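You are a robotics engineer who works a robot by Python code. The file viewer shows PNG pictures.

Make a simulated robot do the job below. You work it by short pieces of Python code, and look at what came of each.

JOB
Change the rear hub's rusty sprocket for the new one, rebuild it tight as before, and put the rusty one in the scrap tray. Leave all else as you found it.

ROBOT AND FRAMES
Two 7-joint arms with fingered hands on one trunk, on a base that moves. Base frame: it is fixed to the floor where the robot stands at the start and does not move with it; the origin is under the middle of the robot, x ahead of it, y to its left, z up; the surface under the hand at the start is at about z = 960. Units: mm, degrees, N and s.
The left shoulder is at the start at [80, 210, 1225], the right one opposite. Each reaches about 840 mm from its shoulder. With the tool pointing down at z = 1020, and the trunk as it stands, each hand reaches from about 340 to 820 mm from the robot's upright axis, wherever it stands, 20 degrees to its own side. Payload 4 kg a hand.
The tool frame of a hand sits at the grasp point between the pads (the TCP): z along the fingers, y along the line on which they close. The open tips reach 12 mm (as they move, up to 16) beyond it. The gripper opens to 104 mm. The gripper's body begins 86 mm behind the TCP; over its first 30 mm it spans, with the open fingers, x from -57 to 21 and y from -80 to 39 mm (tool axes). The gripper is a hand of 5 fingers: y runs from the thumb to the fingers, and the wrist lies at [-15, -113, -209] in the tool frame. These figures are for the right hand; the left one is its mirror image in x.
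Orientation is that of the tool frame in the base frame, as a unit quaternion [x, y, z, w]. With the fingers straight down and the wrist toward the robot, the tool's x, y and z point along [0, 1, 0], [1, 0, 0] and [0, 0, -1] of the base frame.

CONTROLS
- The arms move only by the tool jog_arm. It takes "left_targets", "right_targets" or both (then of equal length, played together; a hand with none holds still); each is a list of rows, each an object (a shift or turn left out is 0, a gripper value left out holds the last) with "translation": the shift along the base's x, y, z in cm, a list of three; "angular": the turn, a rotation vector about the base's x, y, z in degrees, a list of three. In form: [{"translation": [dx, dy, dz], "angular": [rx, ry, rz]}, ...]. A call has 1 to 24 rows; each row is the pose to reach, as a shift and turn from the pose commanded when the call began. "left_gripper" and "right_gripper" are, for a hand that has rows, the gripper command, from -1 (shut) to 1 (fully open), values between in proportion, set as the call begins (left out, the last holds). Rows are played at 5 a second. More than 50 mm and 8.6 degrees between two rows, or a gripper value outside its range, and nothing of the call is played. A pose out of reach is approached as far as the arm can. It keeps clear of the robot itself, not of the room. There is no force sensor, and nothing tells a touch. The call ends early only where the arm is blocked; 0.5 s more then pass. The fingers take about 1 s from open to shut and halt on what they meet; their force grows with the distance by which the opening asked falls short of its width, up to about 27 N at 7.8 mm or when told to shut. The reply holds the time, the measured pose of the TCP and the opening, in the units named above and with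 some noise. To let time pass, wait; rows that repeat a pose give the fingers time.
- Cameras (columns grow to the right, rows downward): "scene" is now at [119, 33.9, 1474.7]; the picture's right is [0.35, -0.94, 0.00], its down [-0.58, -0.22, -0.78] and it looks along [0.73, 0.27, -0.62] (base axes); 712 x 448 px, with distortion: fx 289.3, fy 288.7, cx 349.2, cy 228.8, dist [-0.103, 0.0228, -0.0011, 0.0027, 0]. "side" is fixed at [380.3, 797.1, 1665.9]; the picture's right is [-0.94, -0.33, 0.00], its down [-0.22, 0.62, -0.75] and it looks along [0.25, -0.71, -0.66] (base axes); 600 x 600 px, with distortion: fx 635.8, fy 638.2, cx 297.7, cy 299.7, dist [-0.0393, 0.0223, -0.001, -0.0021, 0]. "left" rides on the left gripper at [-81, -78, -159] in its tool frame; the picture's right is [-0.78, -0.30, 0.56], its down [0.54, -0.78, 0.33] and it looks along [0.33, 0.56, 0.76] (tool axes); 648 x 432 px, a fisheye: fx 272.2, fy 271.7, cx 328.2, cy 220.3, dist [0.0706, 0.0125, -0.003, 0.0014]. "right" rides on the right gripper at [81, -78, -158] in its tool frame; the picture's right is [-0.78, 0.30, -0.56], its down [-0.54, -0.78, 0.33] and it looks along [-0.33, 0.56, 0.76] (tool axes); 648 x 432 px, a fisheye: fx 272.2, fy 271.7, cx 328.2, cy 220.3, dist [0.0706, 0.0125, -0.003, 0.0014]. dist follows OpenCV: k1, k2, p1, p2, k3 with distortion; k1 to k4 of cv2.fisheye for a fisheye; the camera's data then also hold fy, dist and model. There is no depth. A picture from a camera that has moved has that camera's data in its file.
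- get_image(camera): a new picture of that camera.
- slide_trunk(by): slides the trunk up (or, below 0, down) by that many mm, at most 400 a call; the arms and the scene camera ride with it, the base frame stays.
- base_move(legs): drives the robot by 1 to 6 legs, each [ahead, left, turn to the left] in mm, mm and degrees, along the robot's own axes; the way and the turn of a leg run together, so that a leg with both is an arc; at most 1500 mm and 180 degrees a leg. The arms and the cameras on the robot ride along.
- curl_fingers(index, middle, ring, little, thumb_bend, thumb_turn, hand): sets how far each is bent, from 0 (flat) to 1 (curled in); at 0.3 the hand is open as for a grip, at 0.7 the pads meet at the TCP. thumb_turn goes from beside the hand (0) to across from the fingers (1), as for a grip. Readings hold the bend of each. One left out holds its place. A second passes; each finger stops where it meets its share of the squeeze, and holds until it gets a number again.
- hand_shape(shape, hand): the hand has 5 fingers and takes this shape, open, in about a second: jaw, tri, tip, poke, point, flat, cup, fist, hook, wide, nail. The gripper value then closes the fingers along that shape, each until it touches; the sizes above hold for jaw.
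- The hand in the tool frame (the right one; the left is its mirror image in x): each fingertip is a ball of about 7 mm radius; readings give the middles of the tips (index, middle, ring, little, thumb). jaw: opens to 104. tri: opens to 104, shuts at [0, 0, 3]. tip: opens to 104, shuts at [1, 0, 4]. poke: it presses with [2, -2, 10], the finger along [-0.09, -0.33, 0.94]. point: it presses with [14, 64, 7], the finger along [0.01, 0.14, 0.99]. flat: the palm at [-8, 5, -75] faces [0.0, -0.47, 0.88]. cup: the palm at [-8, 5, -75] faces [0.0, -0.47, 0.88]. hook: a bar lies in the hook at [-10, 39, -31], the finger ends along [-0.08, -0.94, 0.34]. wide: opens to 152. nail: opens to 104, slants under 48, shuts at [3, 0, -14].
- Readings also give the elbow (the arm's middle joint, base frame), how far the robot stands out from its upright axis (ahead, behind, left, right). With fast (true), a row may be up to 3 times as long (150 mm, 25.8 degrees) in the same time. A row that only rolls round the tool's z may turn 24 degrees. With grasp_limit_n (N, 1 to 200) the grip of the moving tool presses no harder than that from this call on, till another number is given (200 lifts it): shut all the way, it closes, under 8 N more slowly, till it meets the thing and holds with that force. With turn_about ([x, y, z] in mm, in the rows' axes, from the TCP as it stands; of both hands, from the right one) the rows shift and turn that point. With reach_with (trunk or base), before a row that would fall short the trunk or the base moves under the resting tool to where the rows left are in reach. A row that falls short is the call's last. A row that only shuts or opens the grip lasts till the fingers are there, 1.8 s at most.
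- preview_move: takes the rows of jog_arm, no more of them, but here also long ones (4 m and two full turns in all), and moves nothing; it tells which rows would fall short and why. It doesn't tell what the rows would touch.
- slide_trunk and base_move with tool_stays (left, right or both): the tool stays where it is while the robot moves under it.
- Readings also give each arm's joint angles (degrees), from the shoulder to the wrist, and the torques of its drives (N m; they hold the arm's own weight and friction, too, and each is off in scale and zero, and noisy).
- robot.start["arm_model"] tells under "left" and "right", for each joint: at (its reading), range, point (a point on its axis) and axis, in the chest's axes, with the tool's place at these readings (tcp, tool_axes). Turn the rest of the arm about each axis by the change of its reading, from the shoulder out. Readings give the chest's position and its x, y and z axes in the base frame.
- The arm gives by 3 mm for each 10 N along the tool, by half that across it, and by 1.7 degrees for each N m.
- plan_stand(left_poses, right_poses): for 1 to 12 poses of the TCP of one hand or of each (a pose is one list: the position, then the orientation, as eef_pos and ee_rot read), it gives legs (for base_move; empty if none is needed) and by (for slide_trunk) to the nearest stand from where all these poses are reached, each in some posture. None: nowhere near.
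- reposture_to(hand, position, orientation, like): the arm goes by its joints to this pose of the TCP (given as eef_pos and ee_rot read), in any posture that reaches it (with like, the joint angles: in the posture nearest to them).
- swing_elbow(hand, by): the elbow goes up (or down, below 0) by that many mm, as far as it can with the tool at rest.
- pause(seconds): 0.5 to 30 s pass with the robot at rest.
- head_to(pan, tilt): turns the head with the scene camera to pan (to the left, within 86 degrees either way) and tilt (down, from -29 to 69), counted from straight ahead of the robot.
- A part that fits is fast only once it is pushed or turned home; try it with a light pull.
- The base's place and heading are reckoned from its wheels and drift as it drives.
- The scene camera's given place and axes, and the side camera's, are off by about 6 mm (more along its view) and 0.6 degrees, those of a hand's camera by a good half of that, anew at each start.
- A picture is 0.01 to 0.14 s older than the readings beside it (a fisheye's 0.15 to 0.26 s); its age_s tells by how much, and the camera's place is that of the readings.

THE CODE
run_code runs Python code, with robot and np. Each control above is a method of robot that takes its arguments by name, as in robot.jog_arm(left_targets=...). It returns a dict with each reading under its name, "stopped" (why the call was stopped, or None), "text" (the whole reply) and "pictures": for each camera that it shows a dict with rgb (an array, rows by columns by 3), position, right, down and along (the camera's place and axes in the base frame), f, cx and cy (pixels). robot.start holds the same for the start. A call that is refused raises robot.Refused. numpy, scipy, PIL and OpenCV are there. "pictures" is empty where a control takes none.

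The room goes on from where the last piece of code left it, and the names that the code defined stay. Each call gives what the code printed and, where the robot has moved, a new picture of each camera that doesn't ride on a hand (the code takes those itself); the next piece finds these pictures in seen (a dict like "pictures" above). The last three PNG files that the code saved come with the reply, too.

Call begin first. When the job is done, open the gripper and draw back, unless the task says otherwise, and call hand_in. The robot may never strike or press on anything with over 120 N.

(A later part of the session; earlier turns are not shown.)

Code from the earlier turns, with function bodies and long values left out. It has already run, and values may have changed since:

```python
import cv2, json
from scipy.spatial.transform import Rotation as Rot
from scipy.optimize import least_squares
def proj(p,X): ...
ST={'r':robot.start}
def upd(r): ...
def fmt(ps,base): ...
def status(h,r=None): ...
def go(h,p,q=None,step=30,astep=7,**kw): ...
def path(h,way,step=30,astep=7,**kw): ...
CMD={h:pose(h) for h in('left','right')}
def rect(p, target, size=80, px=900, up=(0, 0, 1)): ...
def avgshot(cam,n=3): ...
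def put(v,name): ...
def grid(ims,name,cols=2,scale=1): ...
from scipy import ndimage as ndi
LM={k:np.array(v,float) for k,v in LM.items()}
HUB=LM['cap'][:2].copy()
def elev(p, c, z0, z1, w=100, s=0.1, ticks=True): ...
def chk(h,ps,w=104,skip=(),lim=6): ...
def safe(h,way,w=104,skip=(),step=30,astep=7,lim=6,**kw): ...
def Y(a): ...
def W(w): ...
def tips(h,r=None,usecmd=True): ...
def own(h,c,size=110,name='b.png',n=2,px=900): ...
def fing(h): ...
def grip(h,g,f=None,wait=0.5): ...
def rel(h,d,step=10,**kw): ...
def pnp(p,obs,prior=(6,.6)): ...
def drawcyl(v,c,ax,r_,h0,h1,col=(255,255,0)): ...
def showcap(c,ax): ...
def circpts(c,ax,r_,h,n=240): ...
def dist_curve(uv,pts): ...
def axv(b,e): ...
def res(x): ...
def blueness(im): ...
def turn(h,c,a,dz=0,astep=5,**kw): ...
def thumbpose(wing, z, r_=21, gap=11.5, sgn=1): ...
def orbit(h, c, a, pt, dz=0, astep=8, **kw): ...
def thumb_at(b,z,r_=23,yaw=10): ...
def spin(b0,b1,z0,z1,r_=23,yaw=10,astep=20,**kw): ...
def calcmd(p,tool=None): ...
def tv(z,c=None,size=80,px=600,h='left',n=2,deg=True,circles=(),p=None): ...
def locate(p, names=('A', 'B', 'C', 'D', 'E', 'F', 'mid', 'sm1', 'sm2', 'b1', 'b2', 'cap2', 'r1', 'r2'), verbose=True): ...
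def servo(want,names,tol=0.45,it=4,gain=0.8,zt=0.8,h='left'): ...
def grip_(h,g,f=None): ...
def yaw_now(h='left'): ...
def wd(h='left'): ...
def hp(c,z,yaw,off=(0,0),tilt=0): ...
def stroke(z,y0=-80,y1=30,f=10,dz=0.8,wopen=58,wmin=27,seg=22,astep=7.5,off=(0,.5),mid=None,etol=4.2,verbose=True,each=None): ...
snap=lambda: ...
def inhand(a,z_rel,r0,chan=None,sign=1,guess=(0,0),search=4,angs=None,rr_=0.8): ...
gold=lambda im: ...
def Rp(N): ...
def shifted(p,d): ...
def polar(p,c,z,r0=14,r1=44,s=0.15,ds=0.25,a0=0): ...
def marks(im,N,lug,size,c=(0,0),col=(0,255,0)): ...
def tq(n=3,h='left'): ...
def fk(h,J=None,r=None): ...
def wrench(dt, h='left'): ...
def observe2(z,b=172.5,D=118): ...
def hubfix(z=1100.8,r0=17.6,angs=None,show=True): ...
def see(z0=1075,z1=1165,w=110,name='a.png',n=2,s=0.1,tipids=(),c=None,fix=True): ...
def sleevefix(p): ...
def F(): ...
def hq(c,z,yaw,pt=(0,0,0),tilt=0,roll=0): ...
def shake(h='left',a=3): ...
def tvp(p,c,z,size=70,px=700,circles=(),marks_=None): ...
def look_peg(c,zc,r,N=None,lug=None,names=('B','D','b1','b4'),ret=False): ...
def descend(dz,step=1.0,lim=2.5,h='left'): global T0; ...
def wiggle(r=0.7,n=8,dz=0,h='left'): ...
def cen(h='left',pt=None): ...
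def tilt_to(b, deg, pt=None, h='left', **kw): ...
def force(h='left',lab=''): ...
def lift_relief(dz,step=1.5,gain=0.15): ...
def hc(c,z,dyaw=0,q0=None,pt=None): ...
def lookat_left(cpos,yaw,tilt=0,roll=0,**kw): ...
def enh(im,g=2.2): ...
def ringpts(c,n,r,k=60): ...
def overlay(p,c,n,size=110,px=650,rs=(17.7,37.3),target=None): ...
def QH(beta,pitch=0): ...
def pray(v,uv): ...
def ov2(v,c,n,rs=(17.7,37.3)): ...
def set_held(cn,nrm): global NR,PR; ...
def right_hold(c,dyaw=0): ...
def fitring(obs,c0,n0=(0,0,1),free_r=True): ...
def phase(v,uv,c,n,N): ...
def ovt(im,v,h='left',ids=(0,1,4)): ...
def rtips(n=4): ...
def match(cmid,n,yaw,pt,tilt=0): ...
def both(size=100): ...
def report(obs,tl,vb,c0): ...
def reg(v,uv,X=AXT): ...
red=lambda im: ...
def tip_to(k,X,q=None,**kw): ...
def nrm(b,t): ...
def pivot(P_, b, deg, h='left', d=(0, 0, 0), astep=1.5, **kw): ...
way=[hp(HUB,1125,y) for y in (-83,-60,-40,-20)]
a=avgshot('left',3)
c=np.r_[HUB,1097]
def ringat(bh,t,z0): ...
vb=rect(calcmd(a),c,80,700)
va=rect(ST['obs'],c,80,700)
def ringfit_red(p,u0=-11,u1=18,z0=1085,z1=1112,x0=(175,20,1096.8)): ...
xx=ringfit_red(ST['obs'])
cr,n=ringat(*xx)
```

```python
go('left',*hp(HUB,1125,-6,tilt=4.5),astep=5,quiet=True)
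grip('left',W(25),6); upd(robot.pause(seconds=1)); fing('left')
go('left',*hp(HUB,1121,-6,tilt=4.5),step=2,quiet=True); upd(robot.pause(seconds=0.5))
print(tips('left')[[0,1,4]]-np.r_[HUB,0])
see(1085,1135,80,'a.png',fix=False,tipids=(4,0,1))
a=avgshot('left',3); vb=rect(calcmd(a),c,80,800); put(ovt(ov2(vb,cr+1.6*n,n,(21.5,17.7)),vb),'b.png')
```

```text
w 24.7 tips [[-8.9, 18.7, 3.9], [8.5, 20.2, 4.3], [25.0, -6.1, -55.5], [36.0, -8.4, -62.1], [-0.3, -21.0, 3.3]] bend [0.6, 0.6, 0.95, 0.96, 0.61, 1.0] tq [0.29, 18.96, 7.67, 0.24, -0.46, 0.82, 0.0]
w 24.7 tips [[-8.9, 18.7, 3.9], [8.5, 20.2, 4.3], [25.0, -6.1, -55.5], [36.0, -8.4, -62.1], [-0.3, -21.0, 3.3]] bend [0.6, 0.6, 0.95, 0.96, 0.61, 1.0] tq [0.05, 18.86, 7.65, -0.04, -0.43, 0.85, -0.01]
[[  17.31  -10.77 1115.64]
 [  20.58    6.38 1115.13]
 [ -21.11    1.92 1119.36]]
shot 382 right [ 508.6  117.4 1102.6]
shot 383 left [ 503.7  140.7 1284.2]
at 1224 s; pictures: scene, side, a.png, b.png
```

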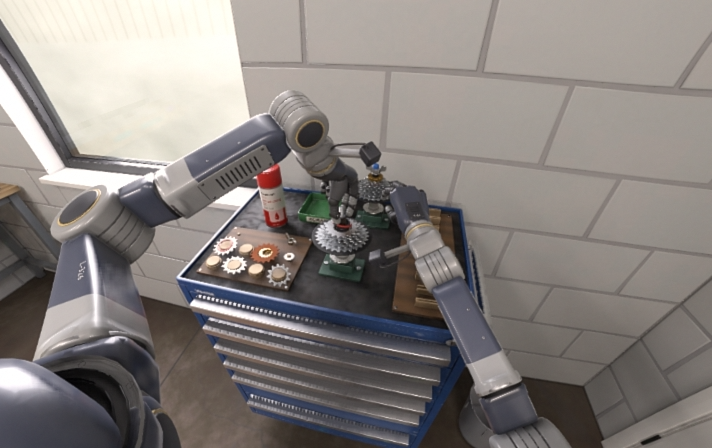

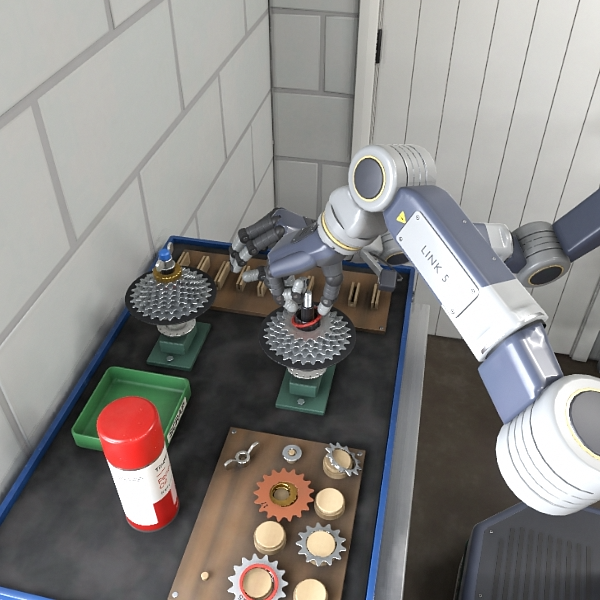

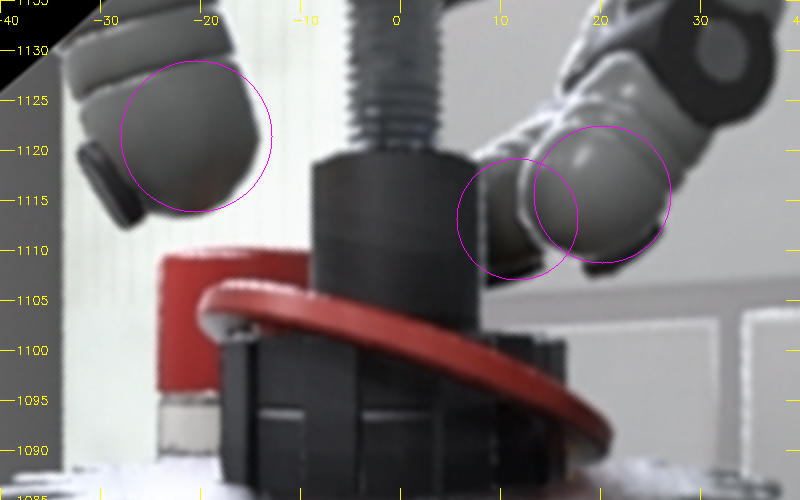

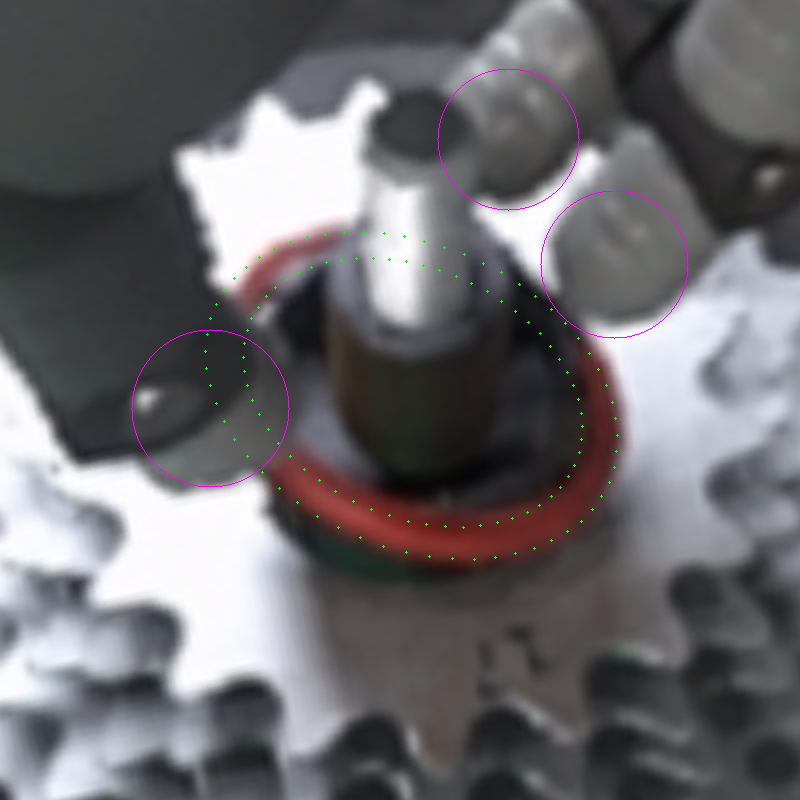

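```python
grip('left',W(21),6); 
go('left',*hp(HUB+2.2*axv(354,0)[:2]+[0,-0.6],1116.5,-6,tilt=2),step=2,astep=2,quiet=True); upd(robot.pause(seconds=0.5))
print(tips('left')[[0,1,4]]-np.r_[HUB,0]); T0=tq(2)
ims=[see(1085,1125,70,None,fix=False,n=1)]
for k in range(3):
    descend(1,1,3); ims.append(see(1085,1125,70,None,fix=False,n=1))
grid(ims,'a.png',2)
```

```text
w 22.2 tips [[-9.5, 17.7, 3.6], [9.5, 18.3, 4.3], [25.0, -6.1, -55.5], [36.4, -8.3, -60.9], [0.3, -18.3, 3.4]] bend [0.62, 0.62, 0.95, 0.96, 0.61, 1.0] tq [0.19, 18.81, 7.81, 0.43, -0.44, 0.84, 0.01]
[[  18.66  -12.11 1112.28]
 [  21.22    6.72 1111.56]
 [ -16.09    1.39 1113.74]]
shot 384 right [ 508.7  117.4 1102.6]
z 1115.5 F [-0.63  0.24  0.5 ] w 22.2
shot 385 right [ 508.7  117.4 1102.6]
z 1114.5 F [-0.68  0.35  0.28] w 22.2
shot 386 right [ 508.7  117.3 1102.6]
z 1113.5 F [-0.36  0.03  0.3 ] w 22.2
shot 387 right [ 508.7  117.4 1102.6]
at 1231 s; pictures: scene, side, a.png
```

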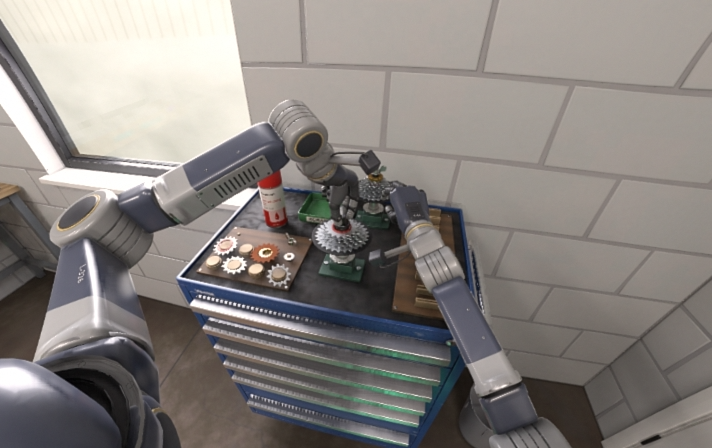

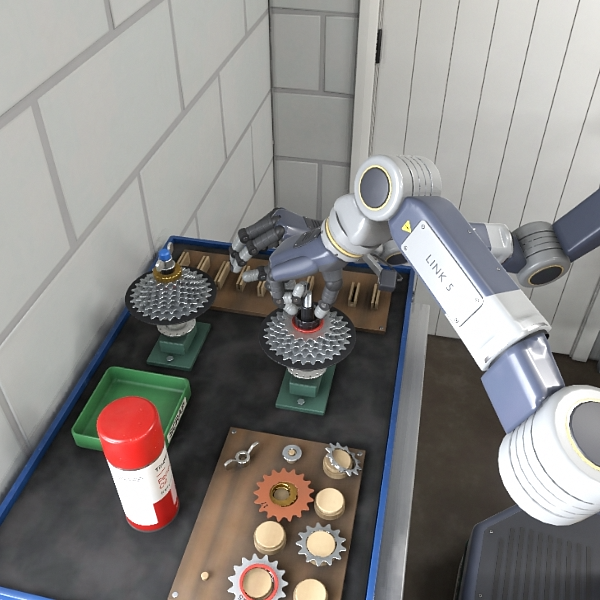

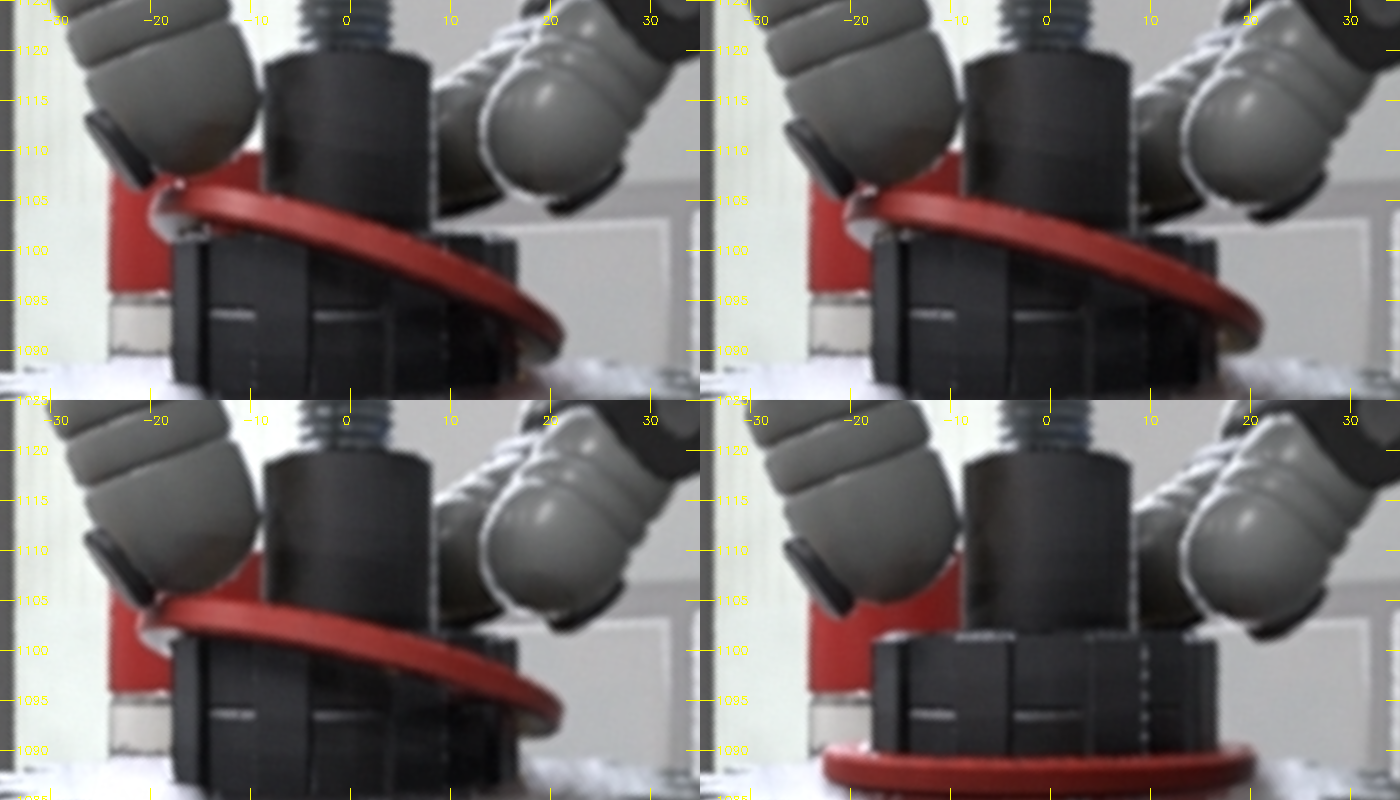

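```python
grip('left',W(50),6); go('left',*hp(HUB,1165,-6),step=10,quiet=True)
see(1070,1125,100,'a.png',fix=True)
PF=LM['F'][:2]
for y in (33,-37.5,-87):
    way=[hp(HUB,1180,-6),hp((520,400),1180,y/2),hp(PF,1100,y),hp(PF,990,y)]
    print(y,robot.preview_move(left_targets=fmt(way,CMD['left']))['text'][:400])
```

```text
w 50.1 tips [[-8.3, 31.6, 4.1], [9.2, 32.0, 4.8], [25.0, -6.1, -55.5], [36.4, -8.3, -60.9], [-0.1, -33.2, 3.1]] bend [0.51, 0.51, 0.95, 0.96, 0.5, 1.0] tq [0.01, 18.69, 7.78, 0.37, -0.51, 0.83, 0.0]
shot 388 right [ 508.6  117.5 1102.6]
33 every row is in reach
left fingertips at the last pose, as now bent (base frame): [[562.0, 528.0, 985.0], [552.0, 543.0, 985.0], [511.0, 535.0, 1044.0], [504.0, 543.0, 1050.0], [503.0, 500.0, 986.0]]
-37.5 every row is in reach
left fingertips at the last pose, as now bent (base frame): [[550.0, 491.0, 985.0], [561.0, 505.0, 985.0], [540.0, 542.0, 1044.0], [546.0, 551.0, 1050.0], [504.0, 538.0, 986.0]]
-87 left hand would fall short: row 3, 4 (row 3: joint 4, 6 at its end (1 is at the shoulder); short by 30.0 mm and 9.0 degrees; no clear posture reaches the last pose from here; it does with the base 100.0 mm ahead and 0.0 to the left; it does with the tool turned by [30.0, 2.0, 0.0] degrees about the base axes; with reach_with the robot looks for a place from which the rows are in reach)
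left finger
at 1235 s; pictures: scene, side, a.png
```

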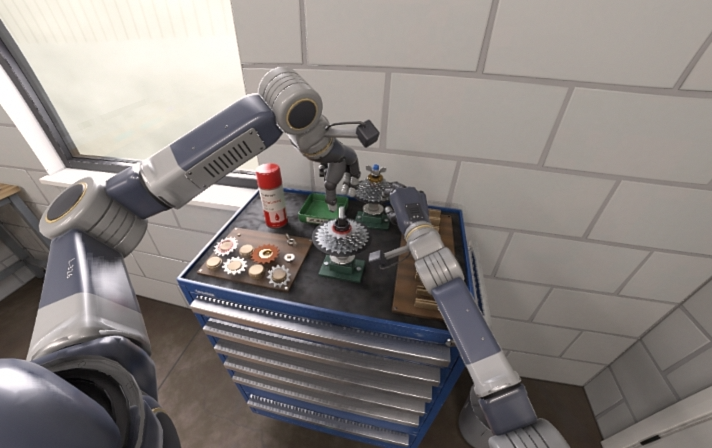

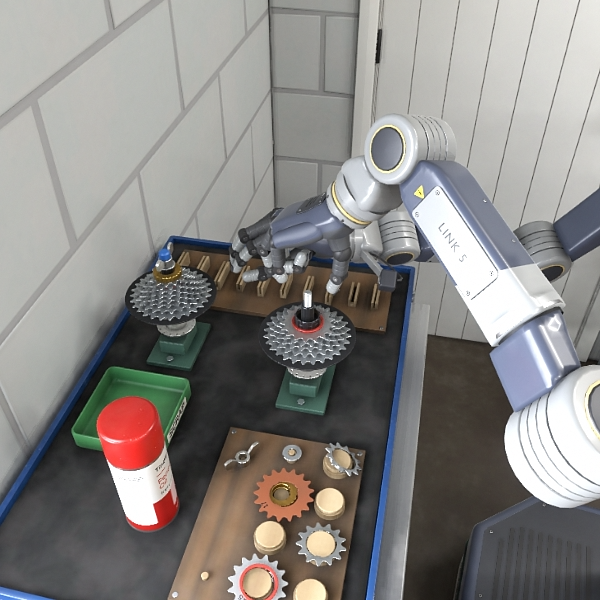

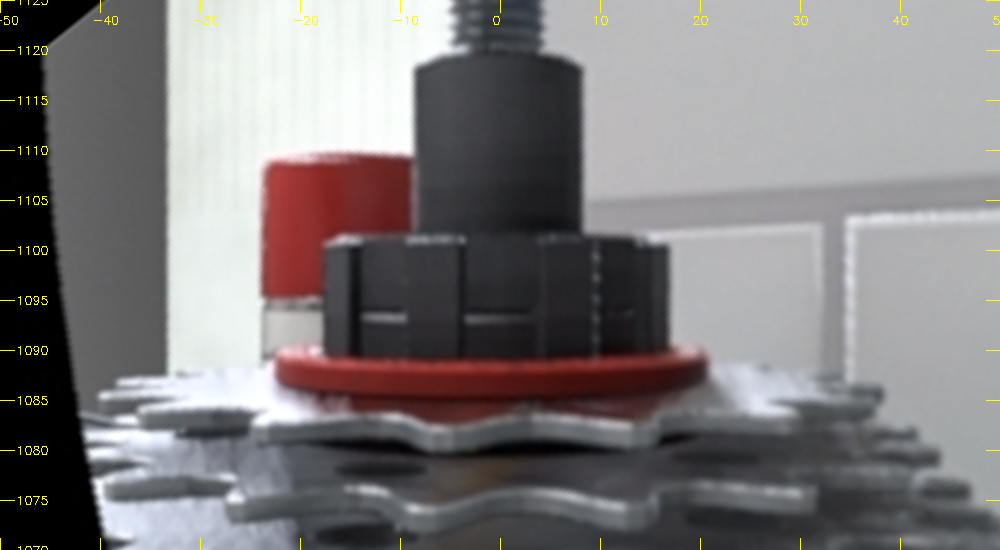

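```python
safe('left',[hp(HUB,1180,-6),hp((520,400),1180,-20),hp(PF,1100,-37.5),hp(PF,1020,-37.5)],w=50,quiet=True)
grip_('left',W(80),6)
upd(robot.pause(seconds=0.5)); a1=avgshot('left',3); q1,t1=locate(a1,('B','D','E','b1','b4','sm2','b3'))
safe('left',[hp(PF,1020,0),hp(PF,1020,33)],w=80,quiet=True)
upd(robot.pause(seconds=0.5)); a2=avgshot('left',3); q2,t2=locate(a2,('B','D','E','b1','b4','sm2','b3'))
c=np.r_[PF,983]; v1=rect(q1,c,90,750); v2=rect(q2,c,90,750); put(np.hstack([v1['rgb'],v2['rgb']]),'a.png')
put(np.hstack([tvp(q1,PF,983,size=80,circles=(17.7,33.3)),tvp(q2,PF,983,size=80,circles=(17.7,33.3))]),'b.png')
```

```text
shot 389 left [ 417.   499.1 1178.7]
tcp [ 527.8   515.59 1019.76] minus cmd [-3.2  -2.15 -0.24] rot [-0.16  0.09  0.24] {'B': np.float64(0.1), 'D': np.float64(0.9), 'E': np.float64(0.2), 'b1': np.float64(0.4), 'b4': np.float64(0.3), 'sm2': np.float64(0.6), 'b3': np.float64(1.5)}
shot 390 left [ 509.7  406.1 1177. ]
tcp [ 529.15  518.15 1018.17] minus cmd [-1.86  0.41 -1.83] rot [0.09 0.21 0.19] {'B': np.float64(0.2), 'D': np.float64(0.9), 'E': np.float64(0.4), 'b4': np.float64(0.4), 'sm2': np.float64(0.4), 'b3': np.float64(0.2)}
at 1244 s; pictures: scene, side, a.png, b.png
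```

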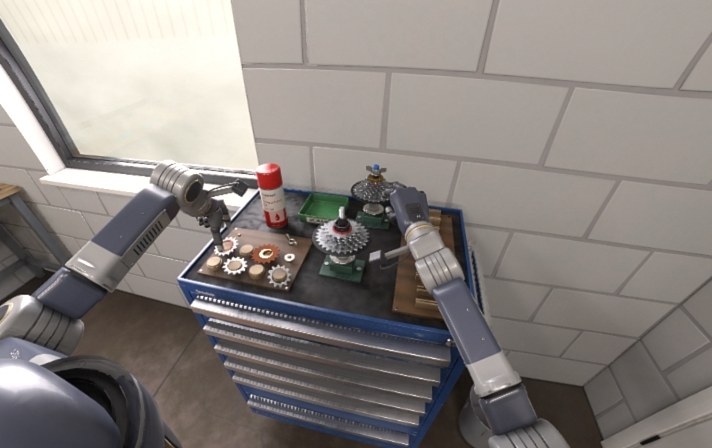

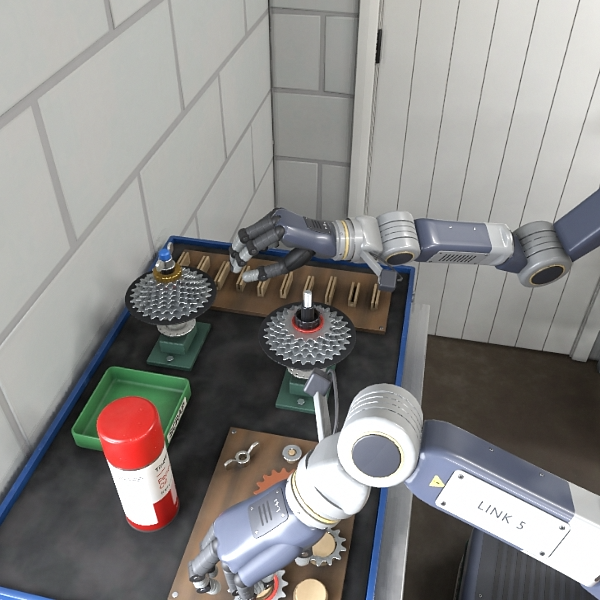

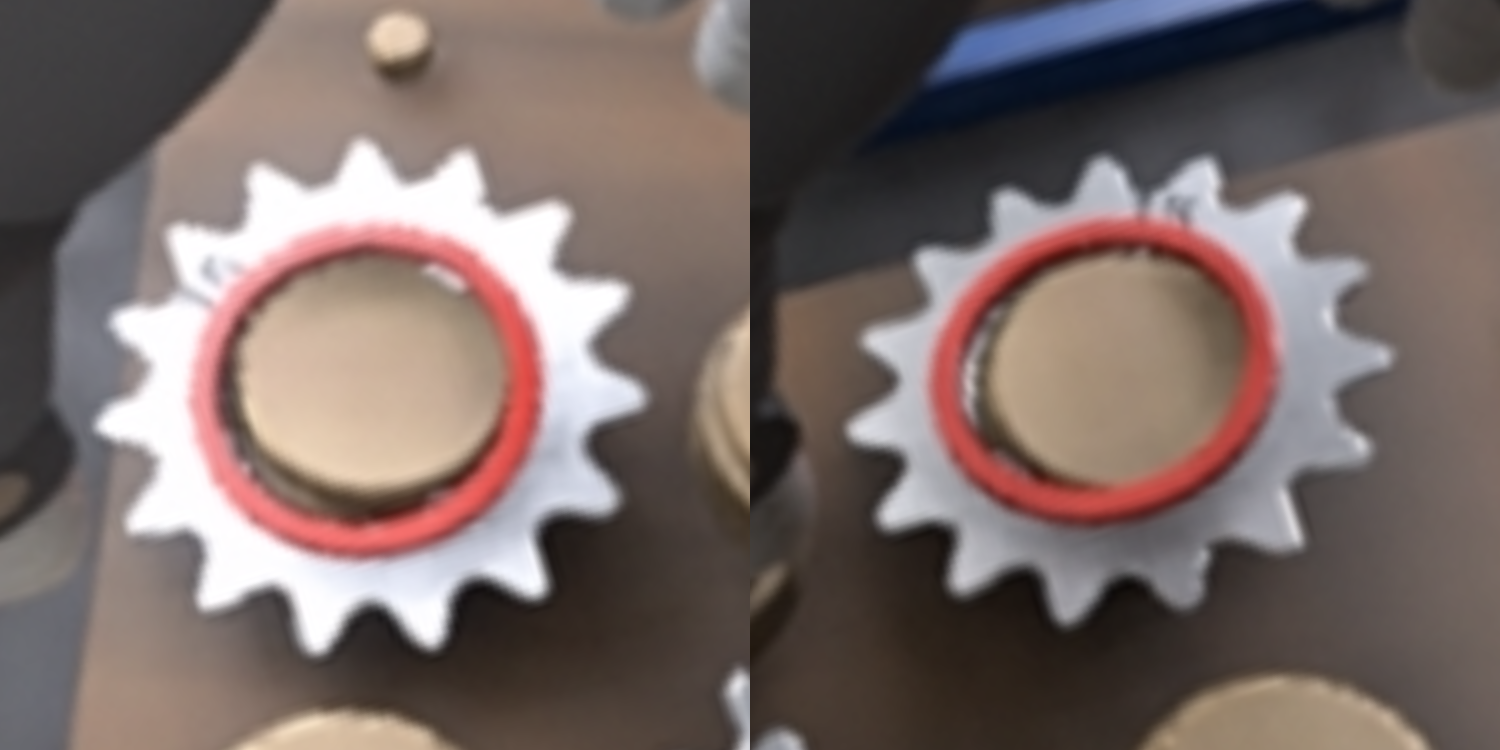

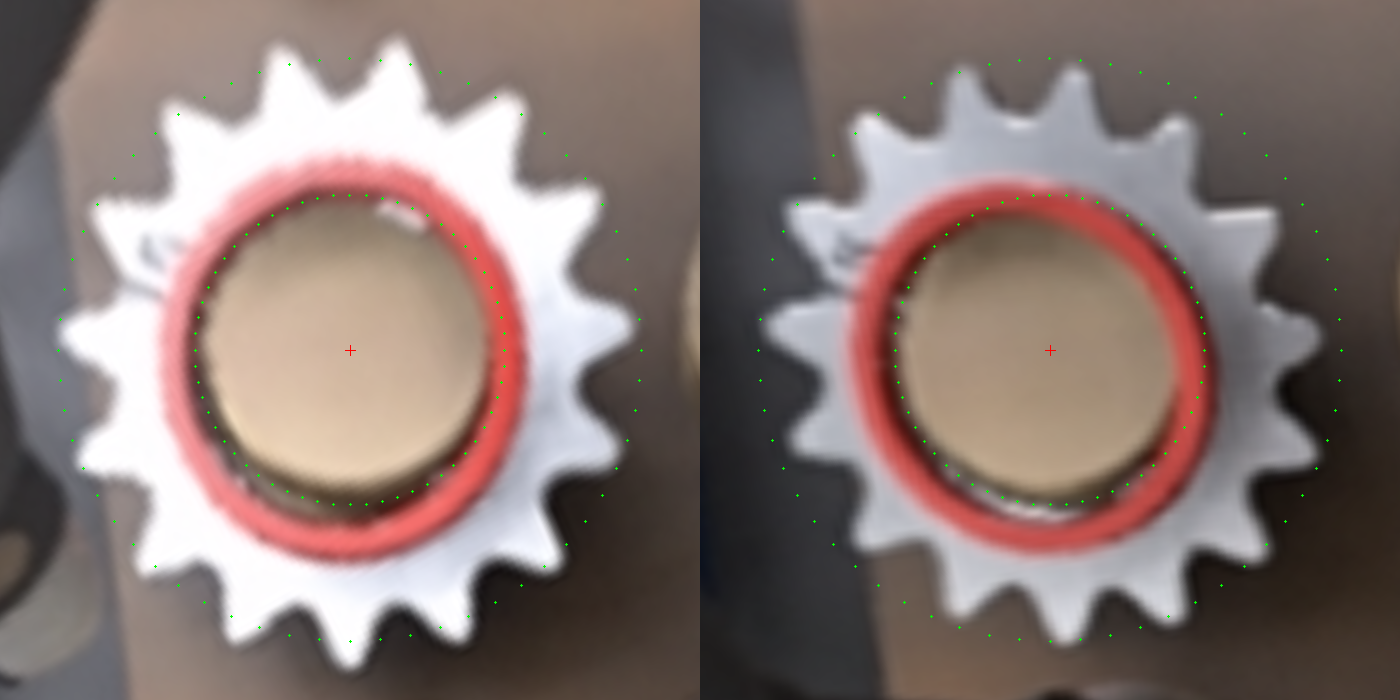

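```python
def sprk_pts(c,n,ph,N,r):
    n=np.array(n,float)/np.linalg.norm(n); ax=np.cross([0,0,1],n); s=np.linalg.norm(ax); R=Rot.from_rotvec(ax/s*np.arcsin(s)) if s>1e-9 else Rot.identity()
    a=np.radians(ph+np.arange(N)*360/N); return np.array(c)+R.apply(np.c_[r*np.cos(a),r*np.sin(a),0*a])
def fit_teeth(obs,c0,N,r,n0=(0,0,1),sr=0.3):
    best=None
    for ph0 in np.arange(0,360/N,360/N/4):
        def res(x):
            P=sprk_pts(x[:3],[x[3],x[4],1],x[5],N,r+x[6]); out=[]
            for v,uv in obs:
                U=proj(v,P); uv=np.array(uv,float); j=np.argmin(np.linalg.norm(U[None]-uv[:,None],axis=2),1)
                out+=list(((U[j]-uv)*np.linalg.norm(x[:3]-v['position'])/v['f']).ravel())
            return np.r_[out,x[6]*0.4/sr]
        o=least_squares(res,np.r_[c0,n0[0]/n0[2],n0[1]/n0[2],ph0,0],x_scale=[1,1,1,.03,.03,2,1],loss='soft_l1',f_scale=0.5)
        if best is None or o.cost<best.cost: best=o
    x=best.x; n=np.array([x[3],x[4],1]); n/=np.linalg.norm(n)
    print('c',x[:3],'tilt %.1f low side %.0f'%(np.degrees(np.arccos(n[2])),np.degrees(np.arctan2(n[1],n[0]))%360),'tooth phase %.1f'%(x[5]%(360/N)),'dr %.2f rms %.2f'%(x[6],np.sqrt(np.mean(best.fun**2))))
    return x[:3],n,x[5]%(360/N)
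u1=[(362,140),(468,149),(567,204),(631,290),(648,400),(618,508),(545,598),(437,653),(315,657),(203,608),(128,526),(97,427),(110,320),(170,226),(253,163)]
u2=np.array([(1103,156),(1210,157),(1301,196),(1366,266),(1393,356),(1369,455),(1298,549),(1187,608),(1064,628),(952,595),(879,524),(847,434),(861,337),(915,253),(997,190)])-[750,0]
c3,n3,ph3=fit_teeth([(v1,u1),(v2,u2)],np.r_[PF,983],15,33.3)
fit_teeth([(v1,u1)],np.r_[PF,983],15,33.3,sr=.02); fit_teeth([(v2,u2)],np.r_[PF,983],15,33.3,sr=.02)
print('gaps',(ph3+12+24*np.arange(15))%360)
```

```text
c [529.61 518.32 983.06] tilt 11.0 low side 157 tooth phase 11.0 dr 0.04 rms 0.26
c [529.74 518.23 982.56] tilt 11.4 low side 166 tooth phase 11.5 dr -0.00 rms 0.23
c [529.67 518.15 983.56] tilt 11.0 low side 155 tooth phase 10.8 dr -0.00 rms 0.19
gaps [ 22.99  46.99  70.99  94.99 118.99 142.99 166.99 190.99 214.99 238.99 262.99 286.99 310.99 334.99 358.99]
at 1244 s; pictures: none, as the robot has not moved
```

```python
PT0=np.array([1,-2,8.]); NM=('B','D','E','b4','sm2','b3','b1')
pw,qw=match(c3-[0,0,0.4],n3,35,PT0)
grip_('left',W(74),6)
safe('left',[(pw+[1.5,0,22],qw)],w=74,skip=('s3','pegF'),astep=4,quiet=True)
a,q_,t=servo(pw+[0,0,14],NM); off=CMD['left'][0]-t; print('cmd-true',off)
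print(chk('left',[(pw,qw)],74,skip=('s3','pegF'),lim=-99))
T0=tq(2)
rel('left',[0,0,-8],step=3,quiet=True); T0=tq(2); descend(4,2,2.5)
a,q_,t=servo(pw,NM)
v=rect(q_,c3,110,900); im=ov2(v,c3,n3,(33.3,26.6))
for k in (0,1,4):
    X=t+CMD['left'][1].apply(ST['r']['left_fingertips'][k]); uv=proj(v,[X])[0]; cv2.circle(im,tuple(np.round(uv).astype(int)),int(7*v['f']/np.linalg.norm(X-v['position'])),(255,0,255),1)
put(im,'a.png'); status('left')
```

```text
shot 391 left [ 484.9  420.5 1172.6]
tcp [ 530.85  520.12 1011.99] minus cmd [-1.04  0.86 -0.89] rot [ 0.12 -0.04 -0.03] {'B': np.float64(0.1), 'D': np.float64(0.8), 'E': np.float64(0.4), 'b4': np.float64(0.2), 'sm2': np.float64(0.3), 'b3': np.float64(0.2)}
  servo err [-0.46 -0.86 -7.11]
shot 392 left [ 483.9  419.6 1167.3]
  servo err [ 0.26 -0.59 -1.4 ]
shot 393 left [ 484.8  418.3 1166.1]
  servo err [-0.07  0.22  0.1 ]
cmd-true [ 1.27 -0.94  1.29]
{'can': np.float64(93.87328668544114), 'far0': np.float64(292.4582458359665), 'far1': np.float64(306.96675949395217), 'far2': np.float64(316.4020329250788), 'hub0': np.float64(152.44116960619635), 'hub1': np.float64(162.94066910277425), 'hub2': np.float64(170.06427916066457), 'pegA': np.float64(126.14175019195116), 'pegB': np.float64(69.55094739350595), 'pegC': np.float64(17.727644472201018), 'pegD': np.float64(3.1501835140116903), 'pegE': np.float64(28.56185138259245), 'pegmid': np.float64(87.48102432715494), 'pegstep': np.float64(143.29221722953875), 'nut': np.float64(134.53417193856063), 'washer': np.float64(138.57784981384802), 'ring': np.float64(76.55045053233576), 's1': np.float64(118.62767393690251), 's2': np.float64(6.938764679793543), 'rusty': np.float64(59.05044995547547), 'wall': np.float64(250.2501644195023)}
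z 996.1 F [ 0.41  0.05 -0.21] w 73.1
z 994.1 F [ 0.67  0.13 -0.37] w 73.1
shot 394 left [ 483.2  417.8 1153.7]
tcp [529.17 518.33 992.93] minus cmd [-2.56  0.23 -1.15] rot [ 0.21  0.05 -0.09] {'B': np.float64(0.2), 'D': np.float64(1.4), 'E': np.float64(0.3), 'b4': np.float64(0.4), 'sm2': np.float64(0.2), 'b3': np.float64(0.1)}
  servo err [ 1.22  0.93 -2.05]
shot 395 left [ 484.4  419.6 1151.4]
  servo err [-0.66 -0.41 -0.13]
shot 396 left [ 484.9  419.  1151.9]
  servo err [-0.41  0.13 -0.28]
left t 1256.6 pos [531.6 517.7 991.8] err [-0.58 -0.82 -0.53] aerr [ 0.22 -0.03 -0.01] w 73.1 J [81.1, 66.9, -71.1, 85.9, 47.9, -64.8, 36.9] stopped None
at 1257 s; pictures: scene, side, a.png
```

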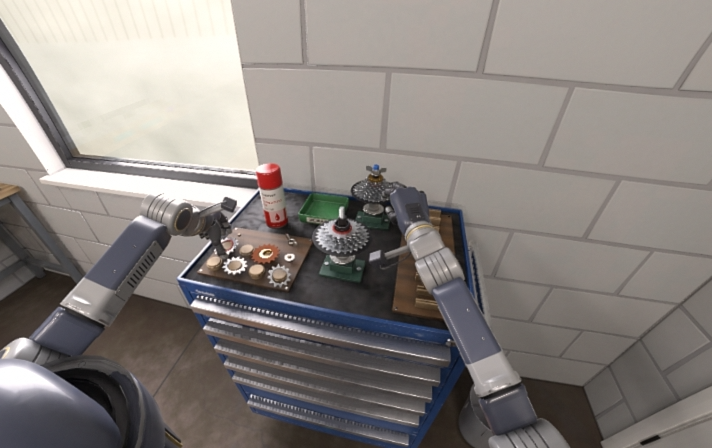

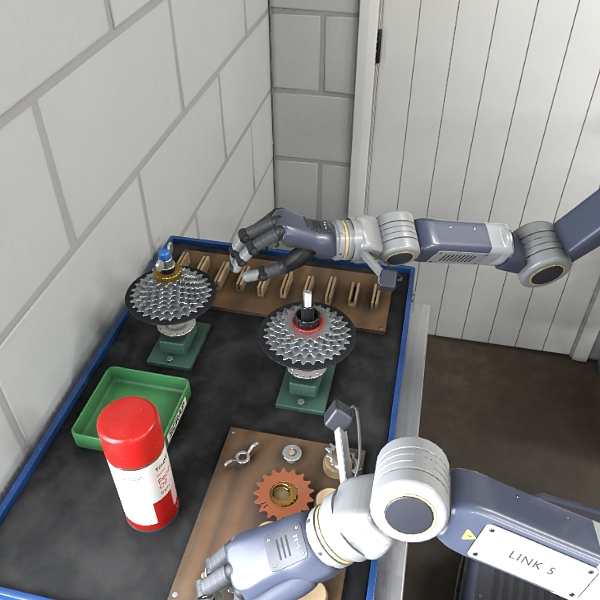

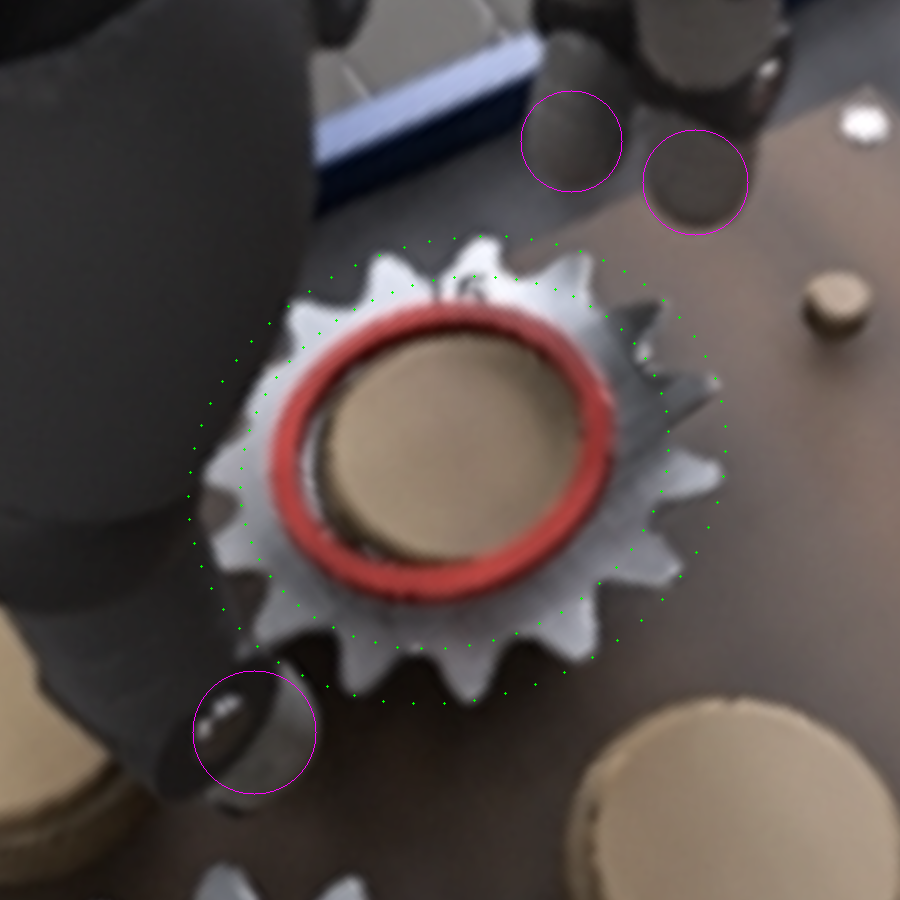

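```python
def showheld(c_,n_,rs,size=110,px=900,names=None,name='a.png'):
    upd(robot.pause(seconds=0.5)); a=avgshot('left',3)
    if names: q_,t=locate(a,names,False)
    else: q_,t=calcmd(a),CMD['left'][0]
    v=rect(q_,c_,size,px); im=ov2(v,c_,n_,rs)
    for k in (0,1,4):
        X=t+CMD['left'][1].apply(ST['r']['left_fingertips'][k]); uv=proj(v,[X])[0]; cv2.circle(im,tuple(np.round(uv).astype(int)),int(7*v['f']/np.linalg.norm(X-v['position'])),(255,0,255),1)
    if name: put(im,name)
    return v,t
T0=tq(3)
grip('left',W(62),12); grip('left',-1,12); upd(robot.pause(seconds=1)); fing('left'); force()
v,t=showheld(c3,n3,(33.3,26.6),names=NM)
```

```text
w 60.8 tips [[-8.6, 38.0, 3.5], [9.0, 38.1, 4.0], [25.0, -6.1, -55.5], [35.9, -7.9, -62.7], [-0.3, -39.5, 3.4]] bend [0.46, 0.46, 0.95, 0.96, 0.47, 1.0] tq [0.1, 18.53, 7.36, 4.69, -0.36, 1.1, -0.01]
w 45.9 tips [[-9.1, 27.2, 3.7], [9.5, 31.2, 3.7], [25.1, -6.7, -59.5], [35.4, -8.0, -65.5], [0.0, -31.9, 3.4]] bend [0.54, 0.52, 0.98, 0.99, 0.53, 1.0] tq [-0.02, 17.67, 5.76, 3.58, -0.12, 0.5, -0.12]
w 45.6 tips [[-9.1, 27.2, 3.7], [9.4, 31.3, 3.9], [24.6, -6.4, -65.2], [37.1, -6.6, -70.0], [0.0, -31.9, 3.4]] bend [0.55, 0.52, 1.0, 1.0, 0.53, 1.0] tq [0.02, 17.03, 5.76, 4.04, -0.22, 0.62, -0.09]
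 c [532.83 518.24 988.7 ] F [-0.53 -0.13 -3.88] w 45.6
shot 397 left [ 485.6  418.9 1152.6]
at 1263 s; pictures: scene, side, a.png
```

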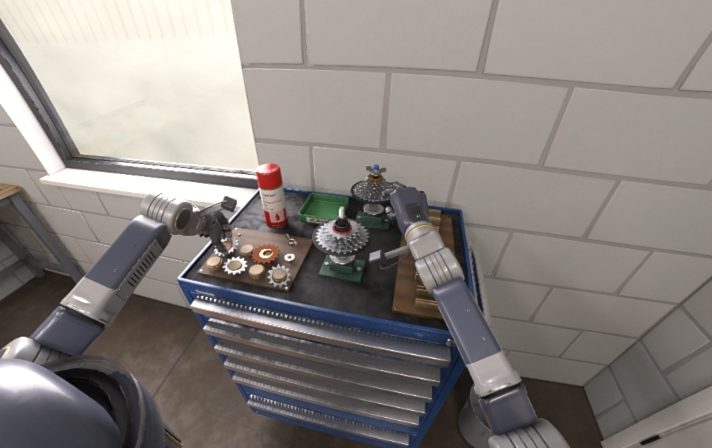

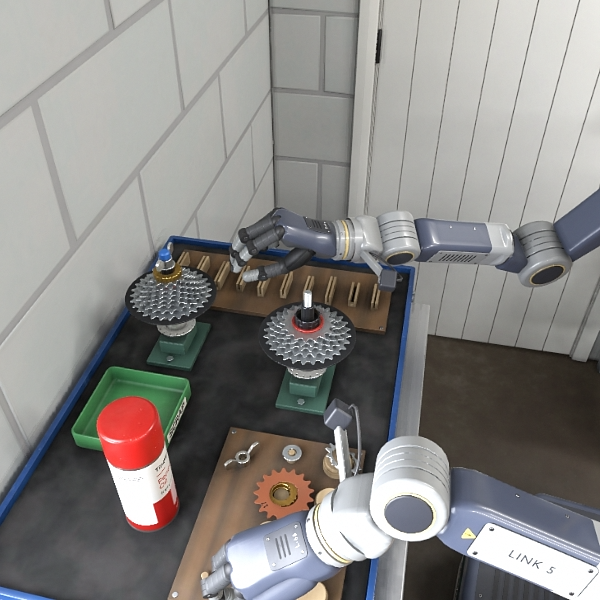

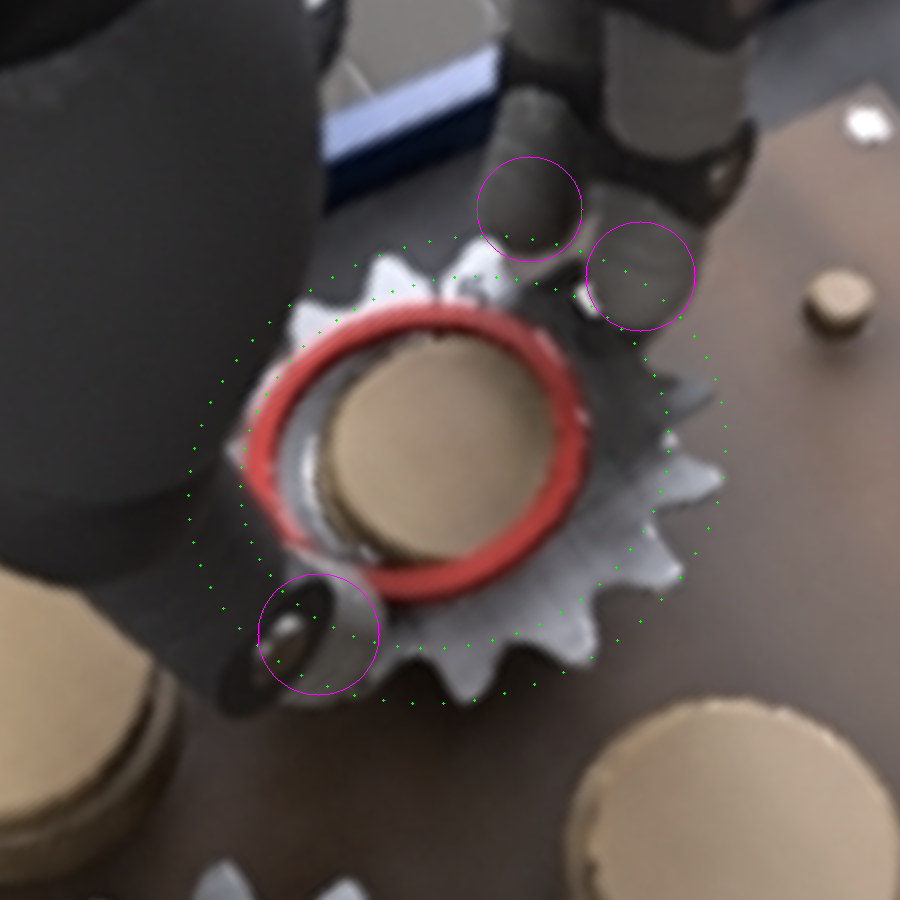

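```python
PT=CMD['left'][1].inv().apply(c3-t); print('PT',PT); W0=wd(); QREL3=None
lift_relief(9,1.5)
rel('left',[0,0,8],step=4,quiet=True)
cc=cen(); go('left',*hq(cc,cc[2]+8,35,PT),step=4,astep=2,quiet=True); fing('left')
v,t=showheld(cen(),(0,0,1),(33.3,17.7),size=90)
```

```text
PT [ 1.87 -2.34  8.61]
F [ 0.23 -0.02 -4.2 ] M [-0.   -0.02 -0.06]
p [532.18 518.52 993.83] F [-0.16  0.51 -0.64] w 45.0
p [532.18 518.52 995.33] F [-0.38 -0.11  0.75] w 45.0
p [532.18 518.52 996.83] F [0.25 0.03 0.17] w 45.0
p [532.18 518.52 998.33] F [-0.04  0.05  0.47] w 45.0
p [532.18 518.52 999.83] F [-0.37 -0.19  0.81] w 45.0
p [ 532.18  518.52 1001.33] F [0.07 0.04 0.15] w 45.0
w 45.0 tips [[-9.1, 27.2, 3.7], [9.4, 31.3, 3.9], [24.6, -4.9, -65.0], [37.1, -6.6, -70.0], [0.7, -32.2, 2.6]] bend [0.55, 0.52, 1.0, 1.0, 0.54, 1.0] tq [0.22, 19.55, 7.16, 4.0, -0.65, 0.94, 0.04]
shot 398 left [ 514.5  406.3 1173.4]
at 1272 s; pictures: scene, side, a.png
```

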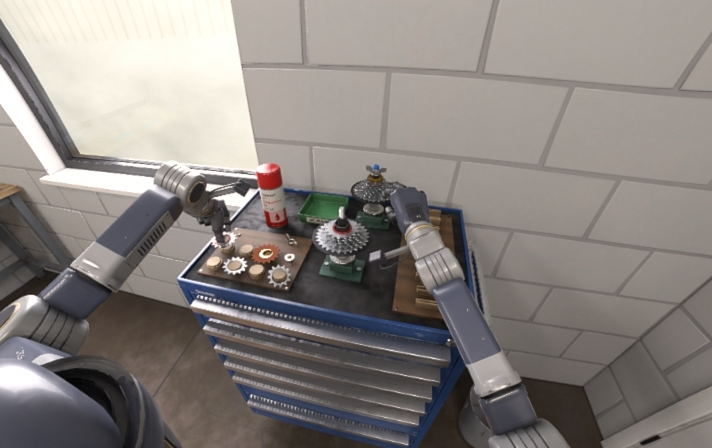

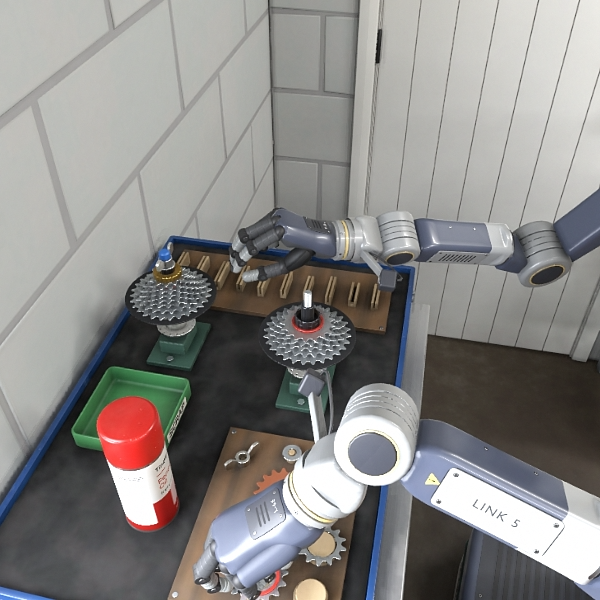

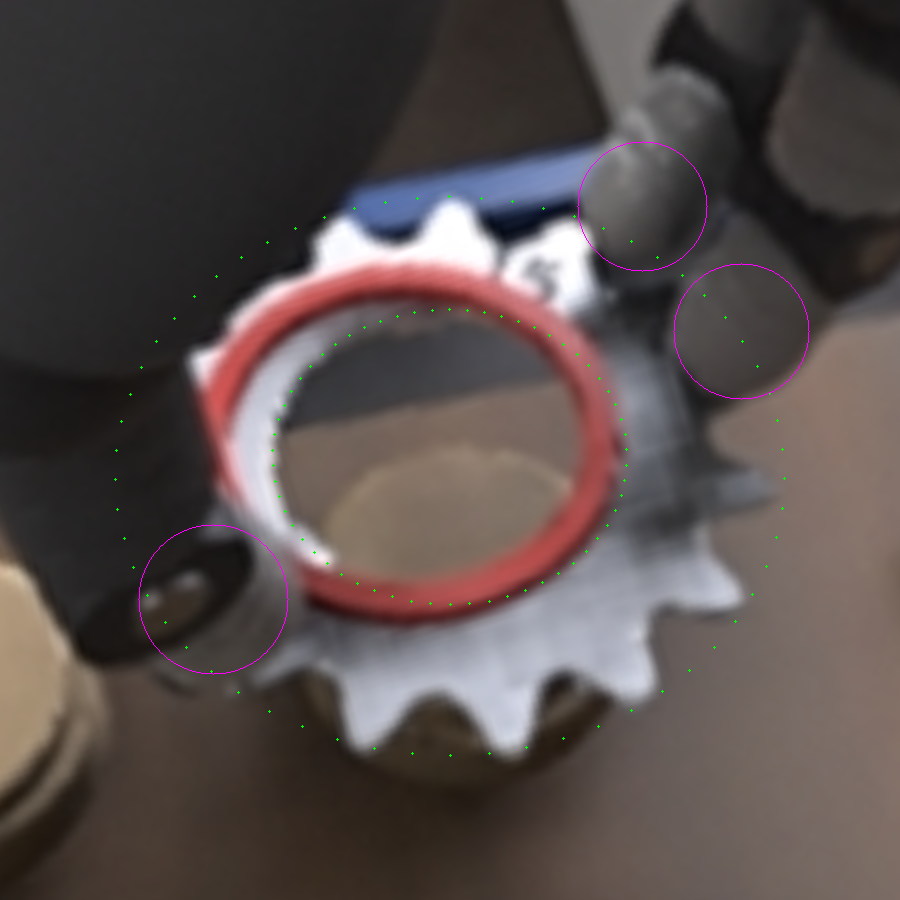

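```python
cc=cen()
way=[hq(cc,1100,35,PT),hq((525,400),1165,5,PT),hq(HUB,1165,-22.5,PT)]
safe('left',way,w=60,step=18,astep=4,quiet=True)
go('left',*hq(HUB,1150,-22.5,PT),step=5,quiet=True); fing('left')
v,t=showheld(cen(),(0,0,1),(33.3,17.7),size=90)
```

```text
w 44.9 tips [[-9.1, 27.2, 3.7], [9.4, 31.3, 3.9], [24.6, -4.9, -65.0], [37.1, -6.6, -70.0], [0.7, -32.2, 2.6]] bend [0.55, 0.52, 1.0, 1.0, 0.54, 1.0] tq [0.14, 19.16, 7.63, 1.09, -0.13, 1.1, -0.07]
shot 399 left [ 475.4  167.  1314.8]
at 1281 s; pictures: scene, side, a.png
```

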